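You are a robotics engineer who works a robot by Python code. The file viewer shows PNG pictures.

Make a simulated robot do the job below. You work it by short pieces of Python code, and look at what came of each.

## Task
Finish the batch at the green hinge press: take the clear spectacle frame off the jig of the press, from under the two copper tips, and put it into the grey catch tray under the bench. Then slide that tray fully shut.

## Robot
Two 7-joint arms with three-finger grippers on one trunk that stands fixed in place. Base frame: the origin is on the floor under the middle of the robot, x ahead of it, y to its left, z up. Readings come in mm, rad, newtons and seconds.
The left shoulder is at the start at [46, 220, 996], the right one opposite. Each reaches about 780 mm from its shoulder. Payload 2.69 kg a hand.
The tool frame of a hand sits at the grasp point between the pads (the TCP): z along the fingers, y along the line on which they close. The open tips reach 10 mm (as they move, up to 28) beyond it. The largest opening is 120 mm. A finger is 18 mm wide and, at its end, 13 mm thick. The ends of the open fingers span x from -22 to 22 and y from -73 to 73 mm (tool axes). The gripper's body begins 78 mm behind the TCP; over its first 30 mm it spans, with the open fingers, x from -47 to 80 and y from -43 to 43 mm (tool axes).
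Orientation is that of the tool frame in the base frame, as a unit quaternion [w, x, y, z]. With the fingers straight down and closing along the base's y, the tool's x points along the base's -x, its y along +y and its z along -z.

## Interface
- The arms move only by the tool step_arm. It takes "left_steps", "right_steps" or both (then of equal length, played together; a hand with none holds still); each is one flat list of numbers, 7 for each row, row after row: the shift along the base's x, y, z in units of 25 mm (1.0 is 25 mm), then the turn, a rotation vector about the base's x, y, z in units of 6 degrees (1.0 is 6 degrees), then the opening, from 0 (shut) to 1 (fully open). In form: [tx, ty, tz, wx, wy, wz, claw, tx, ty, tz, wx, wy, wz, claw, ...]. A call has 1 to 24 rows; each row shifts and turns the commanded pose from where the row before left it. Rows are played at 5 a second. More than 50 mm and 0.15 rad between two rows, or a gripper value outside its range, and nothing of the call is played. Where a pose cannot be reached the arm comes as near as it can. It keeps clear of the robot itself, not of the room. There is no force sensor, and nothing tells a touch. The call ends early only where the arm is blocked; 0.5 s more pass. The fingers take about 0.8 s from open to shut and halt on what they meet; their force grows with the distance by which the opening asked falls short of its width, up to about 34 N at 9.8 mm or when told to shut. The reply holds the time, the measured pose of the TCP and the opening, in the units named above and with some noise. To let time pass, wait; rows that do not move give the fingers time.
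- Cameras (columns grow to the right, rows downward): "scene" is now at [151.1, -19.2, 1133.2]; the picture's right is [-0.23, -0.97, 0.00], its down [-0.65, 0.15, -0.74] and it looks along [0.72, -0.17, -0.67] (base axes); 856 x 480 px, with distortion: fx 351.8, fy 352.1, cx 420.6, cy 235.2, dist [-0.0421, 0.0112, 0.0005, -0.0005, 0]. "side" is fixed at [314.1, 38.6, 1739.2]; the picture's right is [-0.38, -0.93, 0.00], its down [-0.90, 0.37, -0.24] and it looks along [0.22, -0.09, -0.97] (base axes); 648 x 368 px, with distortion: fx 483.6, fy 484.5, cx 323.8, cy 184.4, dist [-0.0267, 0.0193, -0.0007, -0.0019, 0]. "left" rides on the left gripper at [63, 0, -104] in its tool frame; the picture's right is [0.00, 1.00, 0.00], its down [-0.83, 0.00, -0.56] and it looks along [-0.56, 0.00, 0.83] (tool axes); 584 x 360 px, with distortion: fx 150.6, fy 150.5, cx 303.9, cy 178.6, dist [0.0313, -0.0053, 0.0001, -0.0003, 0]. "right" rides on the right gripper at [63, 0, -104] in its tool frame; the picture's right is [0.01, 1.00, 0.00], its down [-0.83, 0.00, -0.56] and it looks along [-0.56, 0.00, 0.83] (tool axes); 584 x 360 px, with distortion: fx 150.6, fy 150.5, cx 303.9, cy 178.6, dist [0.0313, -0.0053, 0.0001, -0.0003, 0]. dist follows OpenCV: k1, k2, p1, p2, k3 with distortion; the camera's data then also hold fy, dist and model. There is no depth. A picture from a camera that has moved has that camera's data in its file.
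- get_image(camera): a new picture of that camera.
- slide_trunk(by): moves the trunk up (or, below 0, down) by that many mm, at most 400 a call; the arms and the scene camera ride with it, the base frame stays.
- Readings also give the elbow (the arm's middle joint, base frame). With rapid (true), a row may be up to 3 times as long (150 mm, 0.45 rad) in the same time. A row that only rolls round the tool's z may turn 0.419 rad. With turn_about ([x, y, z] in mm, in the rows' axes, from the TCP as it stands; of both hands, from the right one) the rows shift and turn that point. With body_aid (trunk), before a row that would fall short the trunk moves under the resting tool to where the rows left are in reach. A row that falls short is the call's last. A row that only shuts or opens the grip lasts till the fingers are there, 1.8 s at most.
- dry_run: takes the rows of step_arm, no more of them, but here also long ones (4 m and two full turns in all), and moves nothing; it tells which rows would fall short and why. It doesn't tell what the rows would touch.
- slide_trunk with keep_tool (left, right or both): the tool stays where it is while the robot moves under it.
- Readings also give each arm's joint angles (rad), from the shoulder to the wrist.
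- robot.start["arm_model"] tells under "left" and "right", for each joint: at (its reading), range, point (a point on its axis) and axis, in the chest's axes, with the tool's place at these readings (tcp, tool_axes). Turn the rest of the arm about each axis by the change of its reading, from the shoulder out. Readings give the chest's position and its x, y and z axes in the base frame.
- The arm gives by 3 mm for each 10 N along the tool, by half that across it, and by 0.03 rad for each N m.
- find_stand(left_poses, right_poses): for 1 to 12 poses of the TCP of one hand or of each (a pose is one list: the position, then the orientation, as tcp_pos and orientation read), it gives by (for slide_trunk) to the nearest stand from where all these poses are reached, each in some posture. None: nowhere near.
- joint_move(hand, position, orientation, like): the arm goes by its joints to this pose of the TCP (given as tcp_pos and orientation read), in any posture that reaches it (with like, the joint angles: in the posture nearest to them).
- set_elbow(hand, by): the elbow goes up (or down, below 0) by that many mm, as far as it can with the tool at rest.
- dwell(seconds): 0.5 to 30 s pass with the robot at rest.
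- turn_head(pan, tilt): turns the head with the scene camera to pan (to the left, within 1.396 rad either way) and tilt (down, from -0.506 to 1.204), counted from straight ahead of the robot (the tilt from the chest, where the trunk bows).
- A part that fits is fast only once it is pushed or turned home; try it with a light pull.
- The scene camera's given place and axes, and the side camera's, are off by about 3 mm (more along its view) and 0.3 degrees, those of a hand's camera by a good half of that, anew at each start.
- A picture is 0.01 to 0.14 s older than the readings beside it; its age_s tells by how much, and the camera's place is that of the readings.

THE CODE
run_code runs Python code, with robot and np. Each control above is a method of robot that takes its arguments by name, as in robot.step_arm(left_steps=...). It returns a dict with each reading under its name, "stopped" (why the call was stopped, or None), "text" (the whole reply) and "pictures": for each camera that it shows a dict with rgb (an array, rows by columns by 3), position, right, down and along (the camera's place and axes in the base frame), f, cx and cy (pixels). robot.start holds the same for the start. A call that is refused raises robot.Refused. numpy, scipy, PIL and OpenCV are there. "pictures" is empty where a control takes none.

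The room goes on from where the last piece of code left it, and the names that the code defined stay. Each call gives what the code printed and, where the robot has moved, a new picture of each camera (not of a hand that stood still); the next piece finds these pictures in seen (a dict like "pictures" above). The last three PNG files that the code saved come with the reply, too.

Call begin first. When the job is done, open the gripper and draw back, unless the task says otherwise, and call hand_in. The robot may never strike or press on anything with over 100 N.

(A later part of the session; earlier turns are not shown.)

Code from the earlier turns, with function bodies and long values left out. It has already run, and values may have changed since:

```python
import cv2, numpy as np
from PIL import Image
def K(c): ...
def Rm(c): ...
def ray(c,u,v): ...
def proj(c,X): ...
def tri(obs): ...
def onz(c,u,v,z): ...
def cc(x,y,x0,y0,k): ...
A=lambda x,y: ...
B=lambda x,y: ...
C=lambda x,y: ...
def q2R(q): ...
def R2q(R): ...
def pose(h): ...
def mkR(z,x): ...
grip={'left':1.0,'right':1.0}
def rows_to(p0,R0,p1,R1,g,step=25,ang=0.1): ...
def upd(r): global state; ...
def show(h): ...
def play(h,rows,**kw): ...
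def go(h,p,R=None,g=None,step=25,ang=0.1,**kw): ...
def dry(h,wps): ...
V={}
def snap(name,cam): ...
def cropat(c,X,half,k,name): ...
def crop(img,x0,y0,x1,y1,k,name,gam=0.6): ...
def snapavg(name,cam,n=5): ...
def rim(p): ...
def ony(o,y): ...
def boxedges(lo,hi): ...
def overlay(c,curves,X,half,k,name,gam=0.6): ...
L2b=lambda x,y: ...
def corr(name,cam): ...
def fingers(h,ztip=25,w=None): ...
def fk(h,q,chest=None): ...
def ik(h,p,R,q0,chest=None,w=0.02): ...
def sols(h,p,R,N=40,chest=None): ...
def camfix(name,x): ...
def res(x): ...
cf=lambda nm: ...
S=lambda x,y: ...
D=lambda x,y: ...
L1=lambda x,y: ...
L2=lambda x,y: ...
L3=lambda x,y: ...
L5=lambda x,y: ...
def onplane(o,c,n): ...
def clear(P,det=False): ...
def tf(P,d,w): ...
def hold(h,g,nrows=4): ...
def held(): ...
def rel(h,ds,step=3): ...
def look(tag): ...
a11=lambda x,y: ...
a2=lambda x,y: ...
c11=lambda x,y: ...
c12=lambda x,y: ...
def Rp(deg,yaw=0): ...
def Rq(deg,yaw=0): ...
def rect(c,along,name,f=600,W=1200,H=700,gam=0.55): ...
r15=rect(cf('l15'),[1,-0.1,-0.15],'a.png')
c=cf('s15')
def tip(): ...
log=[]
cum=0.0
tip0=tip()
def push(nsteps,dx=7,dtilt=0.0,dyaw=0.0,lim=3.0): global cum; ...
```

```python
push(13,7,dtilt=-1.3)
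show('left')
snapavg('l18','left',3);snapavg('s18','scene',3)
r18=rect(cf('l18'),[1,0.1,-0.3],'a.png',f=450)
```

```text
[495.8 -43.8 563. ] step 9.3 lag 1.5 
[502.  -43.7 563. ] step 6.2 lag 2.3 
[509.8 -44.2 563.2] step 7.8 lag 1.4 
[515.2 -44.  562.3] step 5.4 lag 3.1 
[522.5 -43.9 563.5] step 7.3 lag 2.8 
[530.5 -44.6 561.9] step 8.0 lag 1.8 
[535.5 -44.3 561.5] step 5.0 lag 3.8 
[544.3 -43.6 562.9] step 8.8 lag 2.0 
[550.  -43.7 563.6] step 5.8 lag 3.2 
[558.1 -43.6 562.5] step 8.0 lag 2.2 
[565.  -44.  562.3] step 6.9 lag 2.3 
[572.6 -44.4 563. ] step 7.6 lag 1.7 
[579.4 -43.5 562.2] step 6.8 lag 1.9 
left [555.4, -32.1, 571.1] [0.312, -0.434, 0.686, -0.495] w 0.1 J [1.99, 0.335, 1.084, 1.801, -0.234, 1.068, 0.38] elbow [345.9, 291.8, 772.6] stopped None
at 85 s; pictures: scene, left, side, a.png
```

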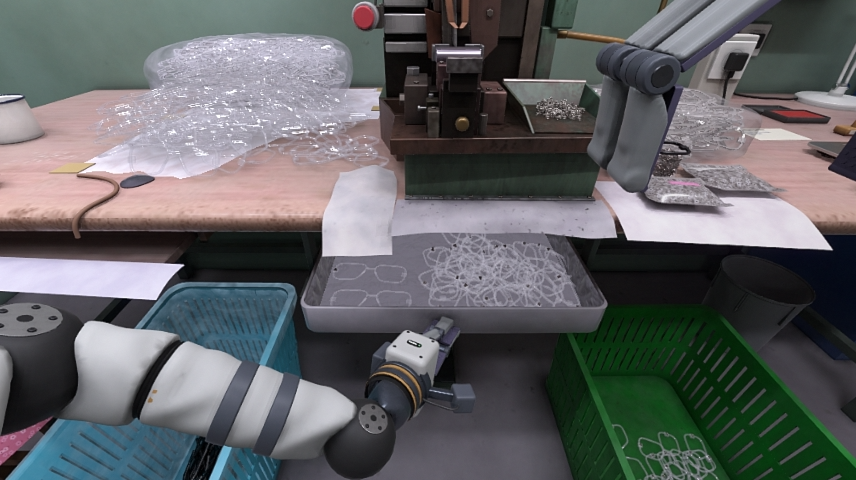

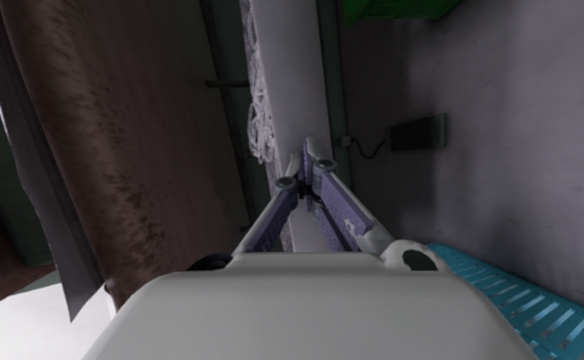

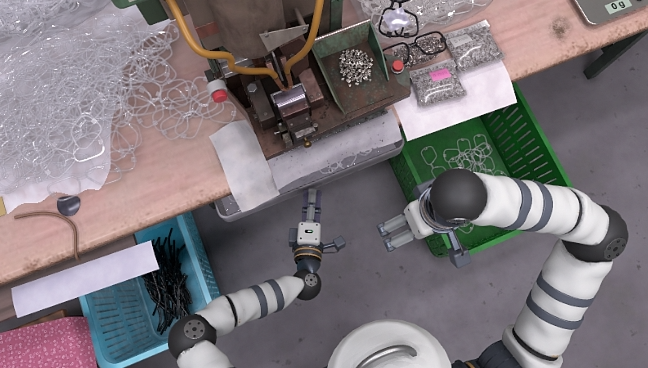

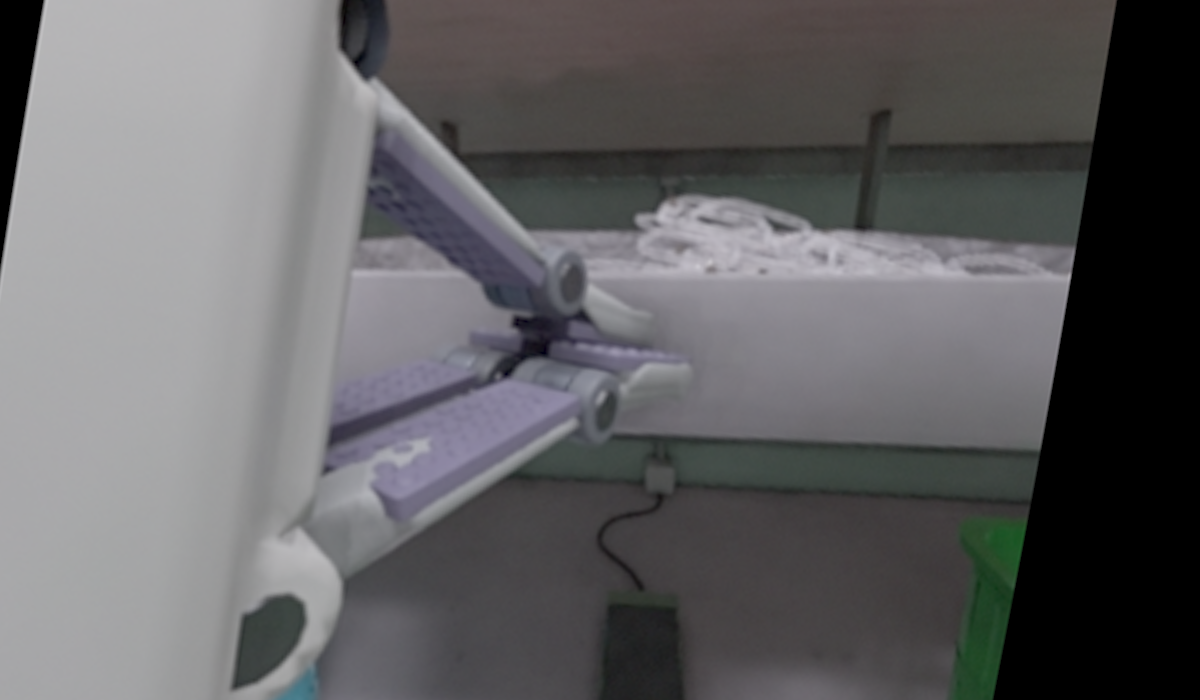

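```python
push(16,6,lim=3.2)
show('left')
snapavg('l19','left',3);snapavg('s19','scene',3)
r19=rect(cf('l19'),[1,0.1,-0.3],'a.png',f=450)
crop(V['s19']['rgb'],260,200,660,400,3,'b.png',0.6)
```

```text
[585.5 -43.2 562.9] step 6.1 lag 1.8 
[590.9 -44.1 563. ] step 5.4 lag 2.4 
[597.7 -43.5 561.5] step 6.8 lag 1.6 
[598.1 -43.5 561.5] step 0.5 lag 7.1 
resistance
left [574.2, -32.1, 570.5] [0.311, -0.434, 0.687, -0.493] w 0.1 J [1.998, 0.323, 1.089, 1.728, -0.22, 0.998, 0.389] elbow [349.8, 287.6, 774.5] stopped None
at 88 s; pictures: scene, left, side, a.png, b.png
```

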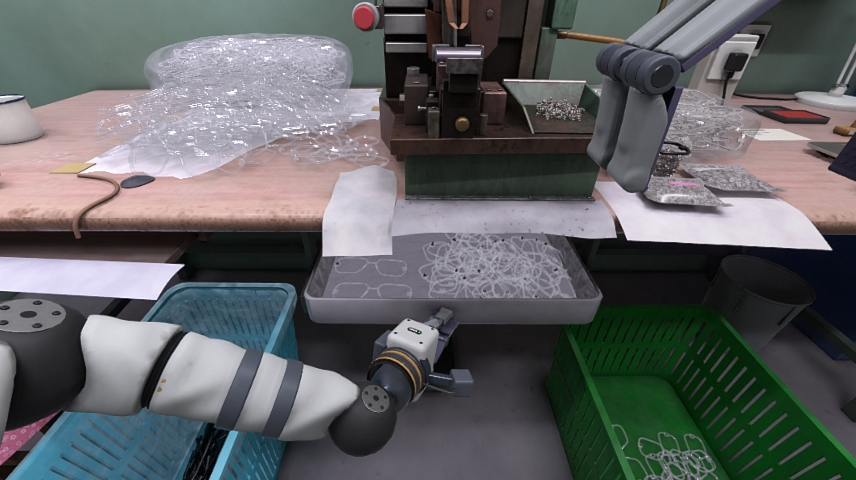

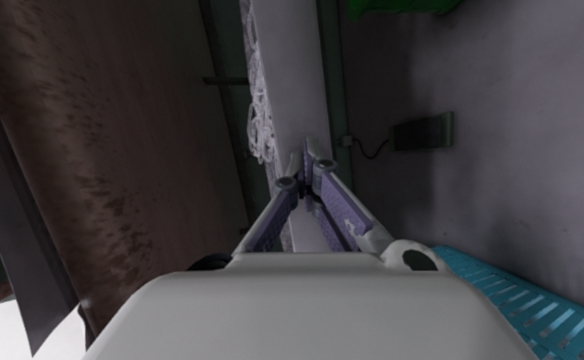

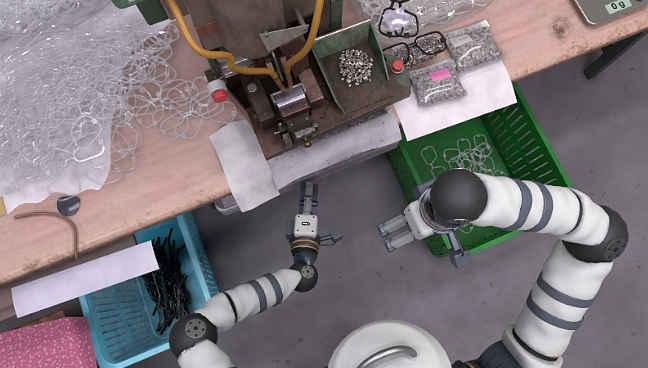

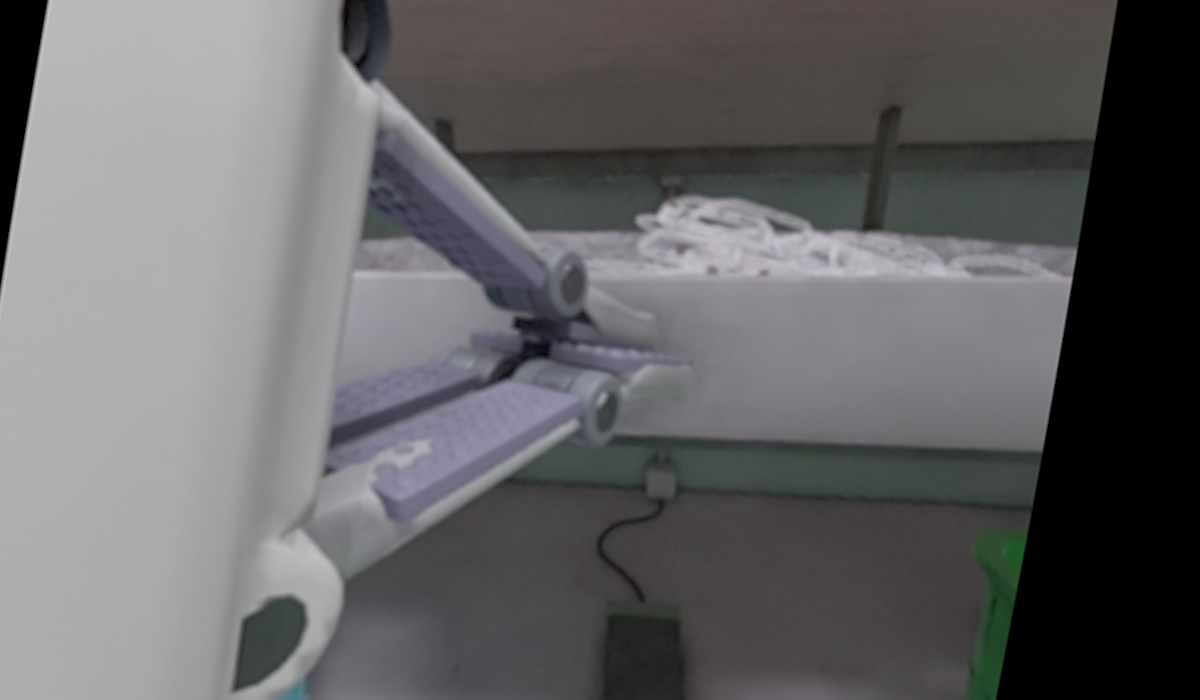

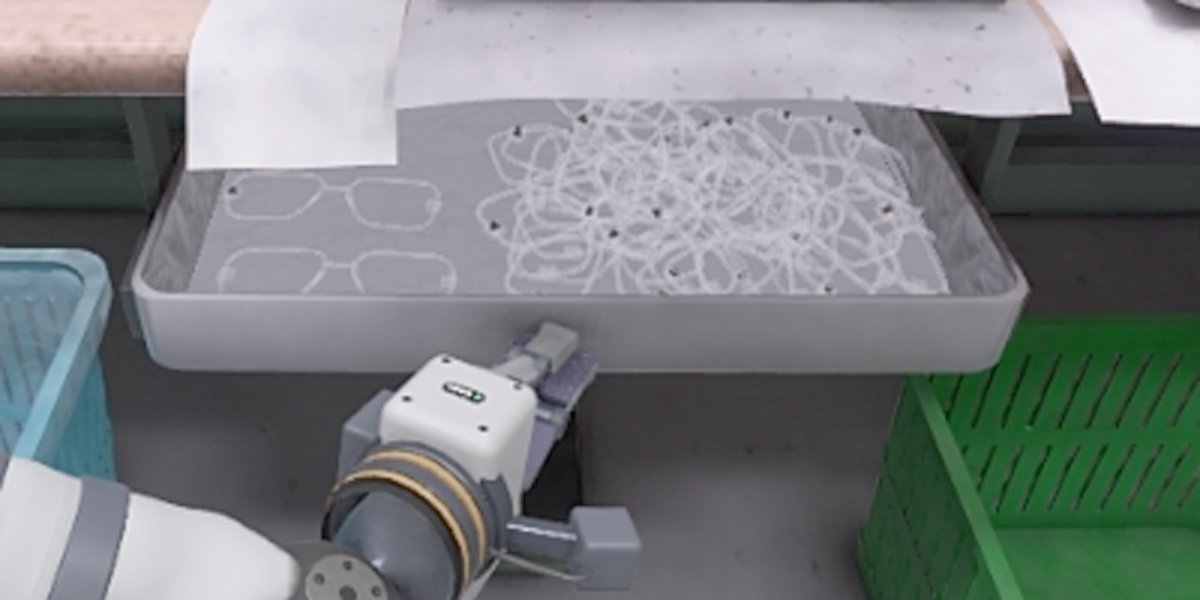

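```python
push(1,4)
snapavg('s20','scene',3)
grip['left']=0.0
rel('left',[(-20,0,0)],step=5)
rel('left',[(-80,0,0)],step=15)
upd(robot.dwell(seconds=2))
snapavg('l21','left',5);snapavg('s21','scene',5);snapavg('d21','side',3)
r21=rect(cf('l21'),[1,0.1,-0.2],'a.png',f=450)
crop(V['s21']['rgb'],260,200,660,400,3,'b.png',0.6)
for nm in ('s15','s18','s19','s20','s21'):
    c=cf(nm);col=c['rgb'][:,500:520].mean((1,2));
    y0={'s15':410,'s18':322}.get(nm,314)
    g=np.diff(col[y0:y0+22]);i=np.argmin(g);yy=y0+.5+(np.arange(i-1,i+2)*g[i-1:i+2]).sum()/g[i-1:i+2].sum()
    print(nm,round(yy,2),onz(c,510,yy,531))
print('bench edge',onz(cf('s21'),260,231,718),onz(cf('d21'),215,202,735))
```

```text
[598.9 -43.9 563.5] step 0.7 lag 10.4 
resistance
left [564.5, -31.1, 571.5] [0.313, -0.434, 0.685, -0.494] w 0.1 J [1.977, 0.335, 1.103, 1.765, -0.237, 1.037, 0.37] elbow [348.4, 292.1, 774.2] stopped None
left [483.4, -31.7, 572.9] [0.313, -0.434, 0.685, -0.494] w 0.1 J [1.925, 0.349, 1.058, 2.033, -0.291, 1.318, 0.335] elbow [342.0, 296.6, 753.6] stopped None
s15 423.52 [ 436.7 -116.9  531. ]
s18 332.81 [ 585.8 -147.4  531. ]
s19 323.9 [ 604.8 -151.4  531. ]
s20 323.92 [ 604.8 -151.5  531. ]
s21 324.06 [ 604.6 -151.3  531. ]
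bench edge [606.8 222.8 718. ] [591.7 169.1 735. ]
at 93 s; pictures: scene, left, side, a.png, b.png
```

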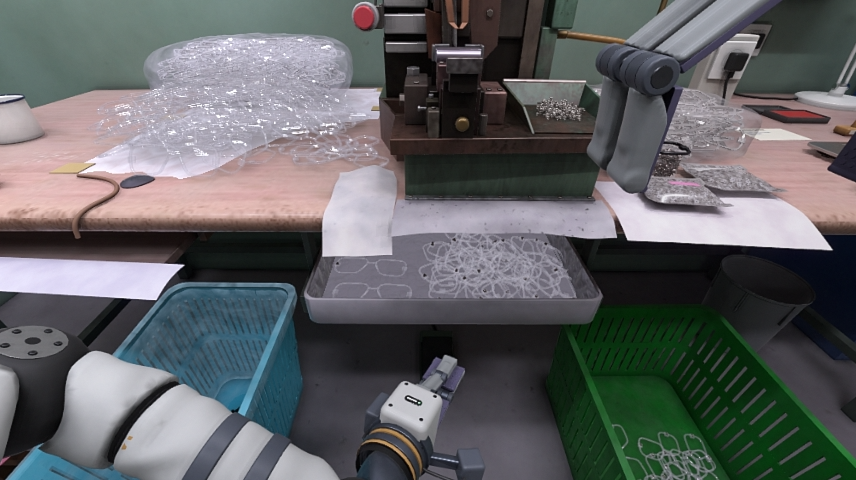

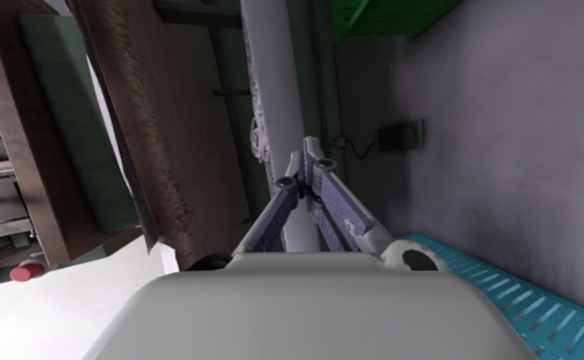

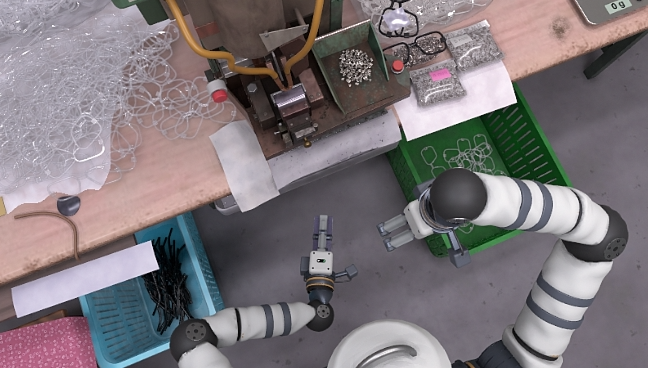

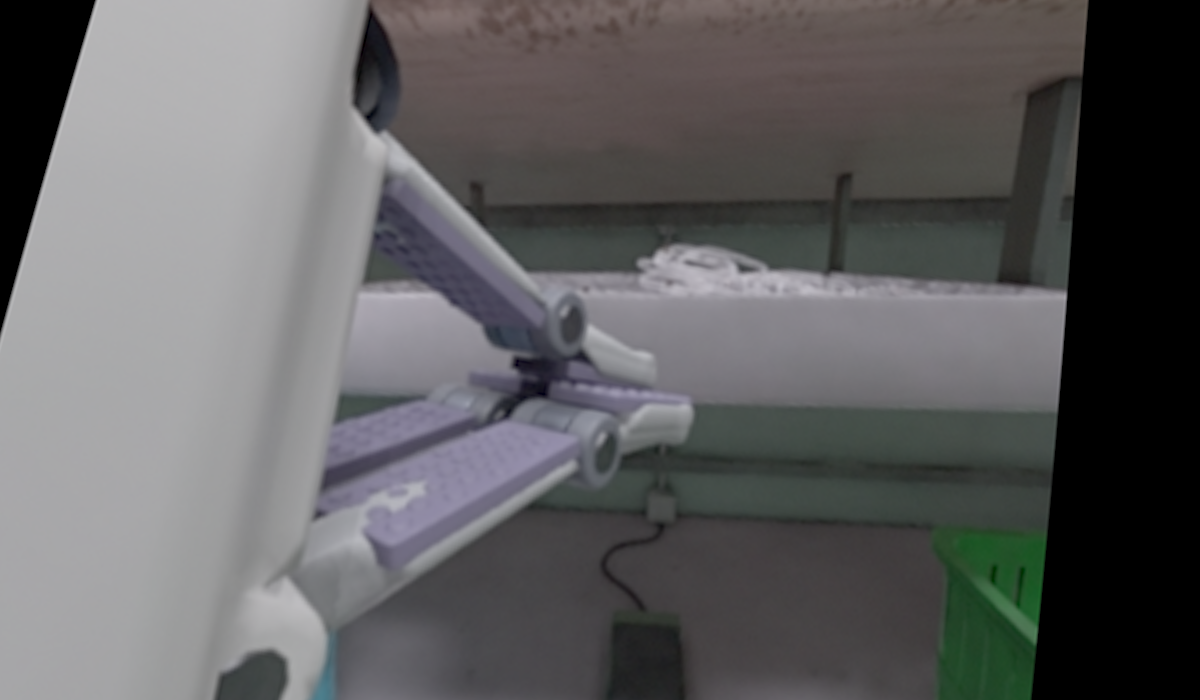

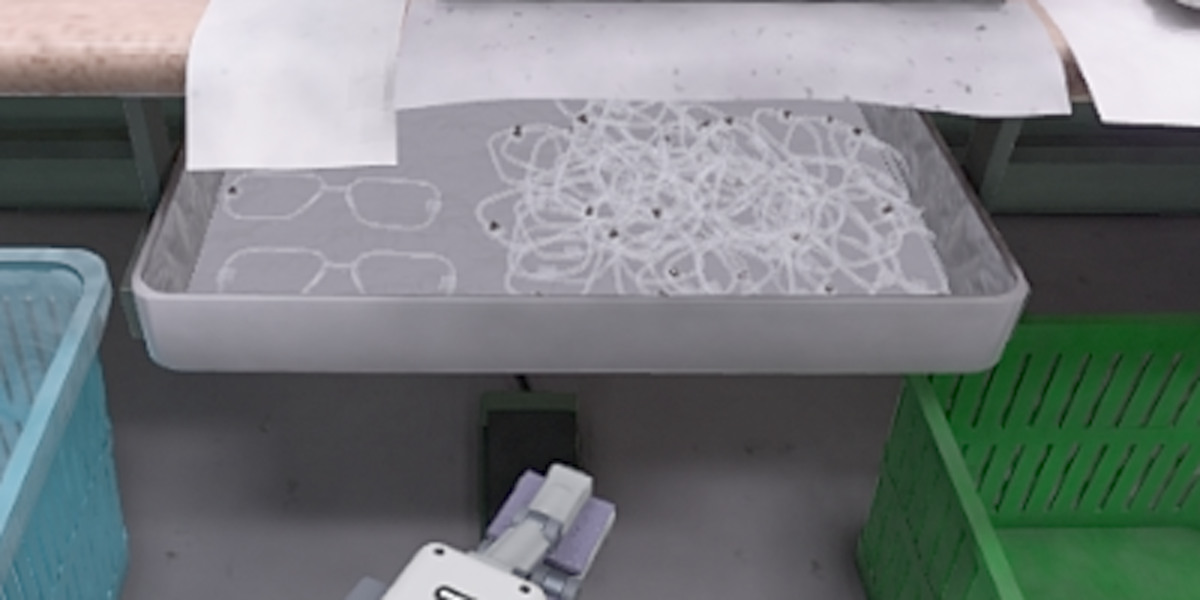

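```python
dry('left',[([420,20,700],Rq(60,-25))])
go('left',[420,20,700],Rq(60,-25),g=1.0,step=18,ang=0.08)
upd(robot.turn_head(pan=0.0,tilt=0.05))
snapavg('s22','scene',2)
crop(V['s22']['rgb'],260,0,640,420,2,'a.png',1.0)
upd(robot.turn_head(pan=0.0,tilt=0.55))
upd(robot.dwell(seconds=1))
show('left');show('right')
```

```text
every row is in reach
left [421.2, 18.6, 698.4] [0.139, -0.521, 0.814, -0.217] w 119.9 J [2.485, 0.492, 1.456, 2.243, 1.262, 1.311, -0.178] elbow [332.8, 334.6, 919.7] stopped None
left [421.1, 18.5, 698.3] [0.14, -0.52, 0.814, -0.217] w 119.9 J [2.484, 0.492, 1.454, 2.243, 1.262, 1.311, -0.178] elbow [332.8, 334.6, 919.7] stopped None
right [370.3, -168.6, 924.1] [0.0, 0.0, 1.0, 0.0] w 119.8 J [2.964, 0.66, 1.6, 1.644, -0.885, -1.984, 1.147] elbow [252.0, -375.4, 1019.5] stopped None
at 99 s; pictures: scene, left, side, a.png
```

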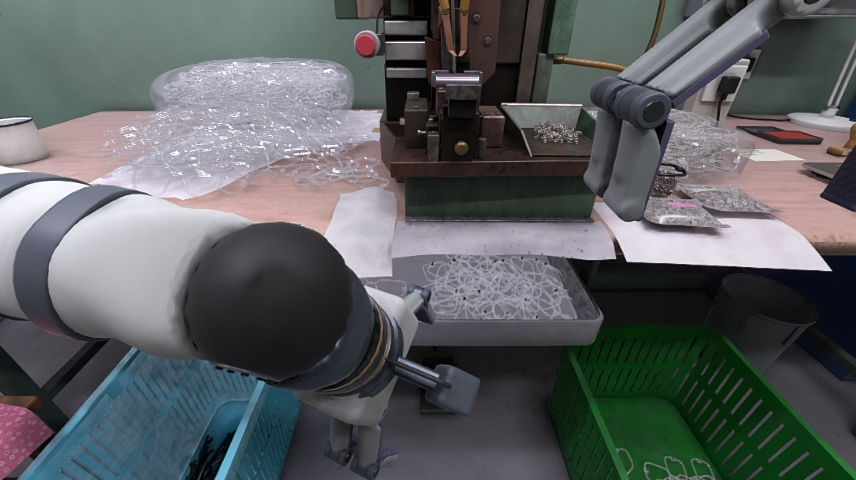

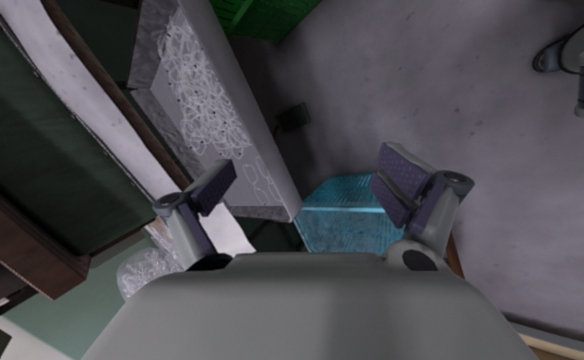

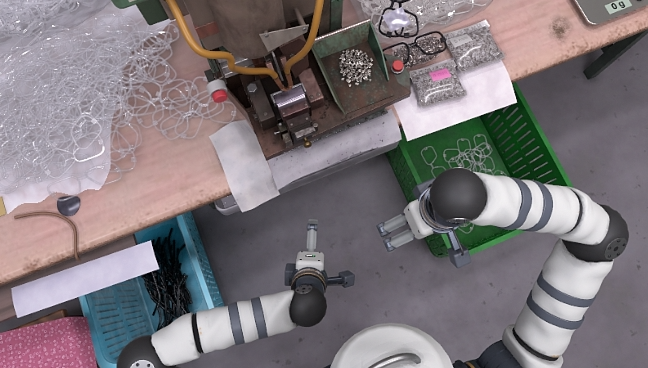

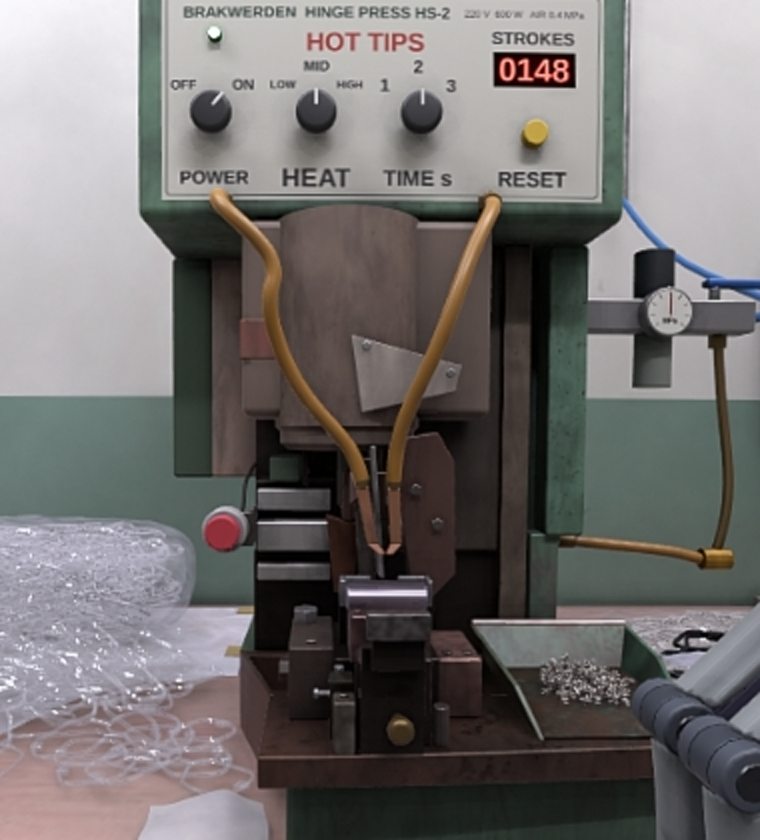

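Request:
hand_in()

```text
Handed in.
```

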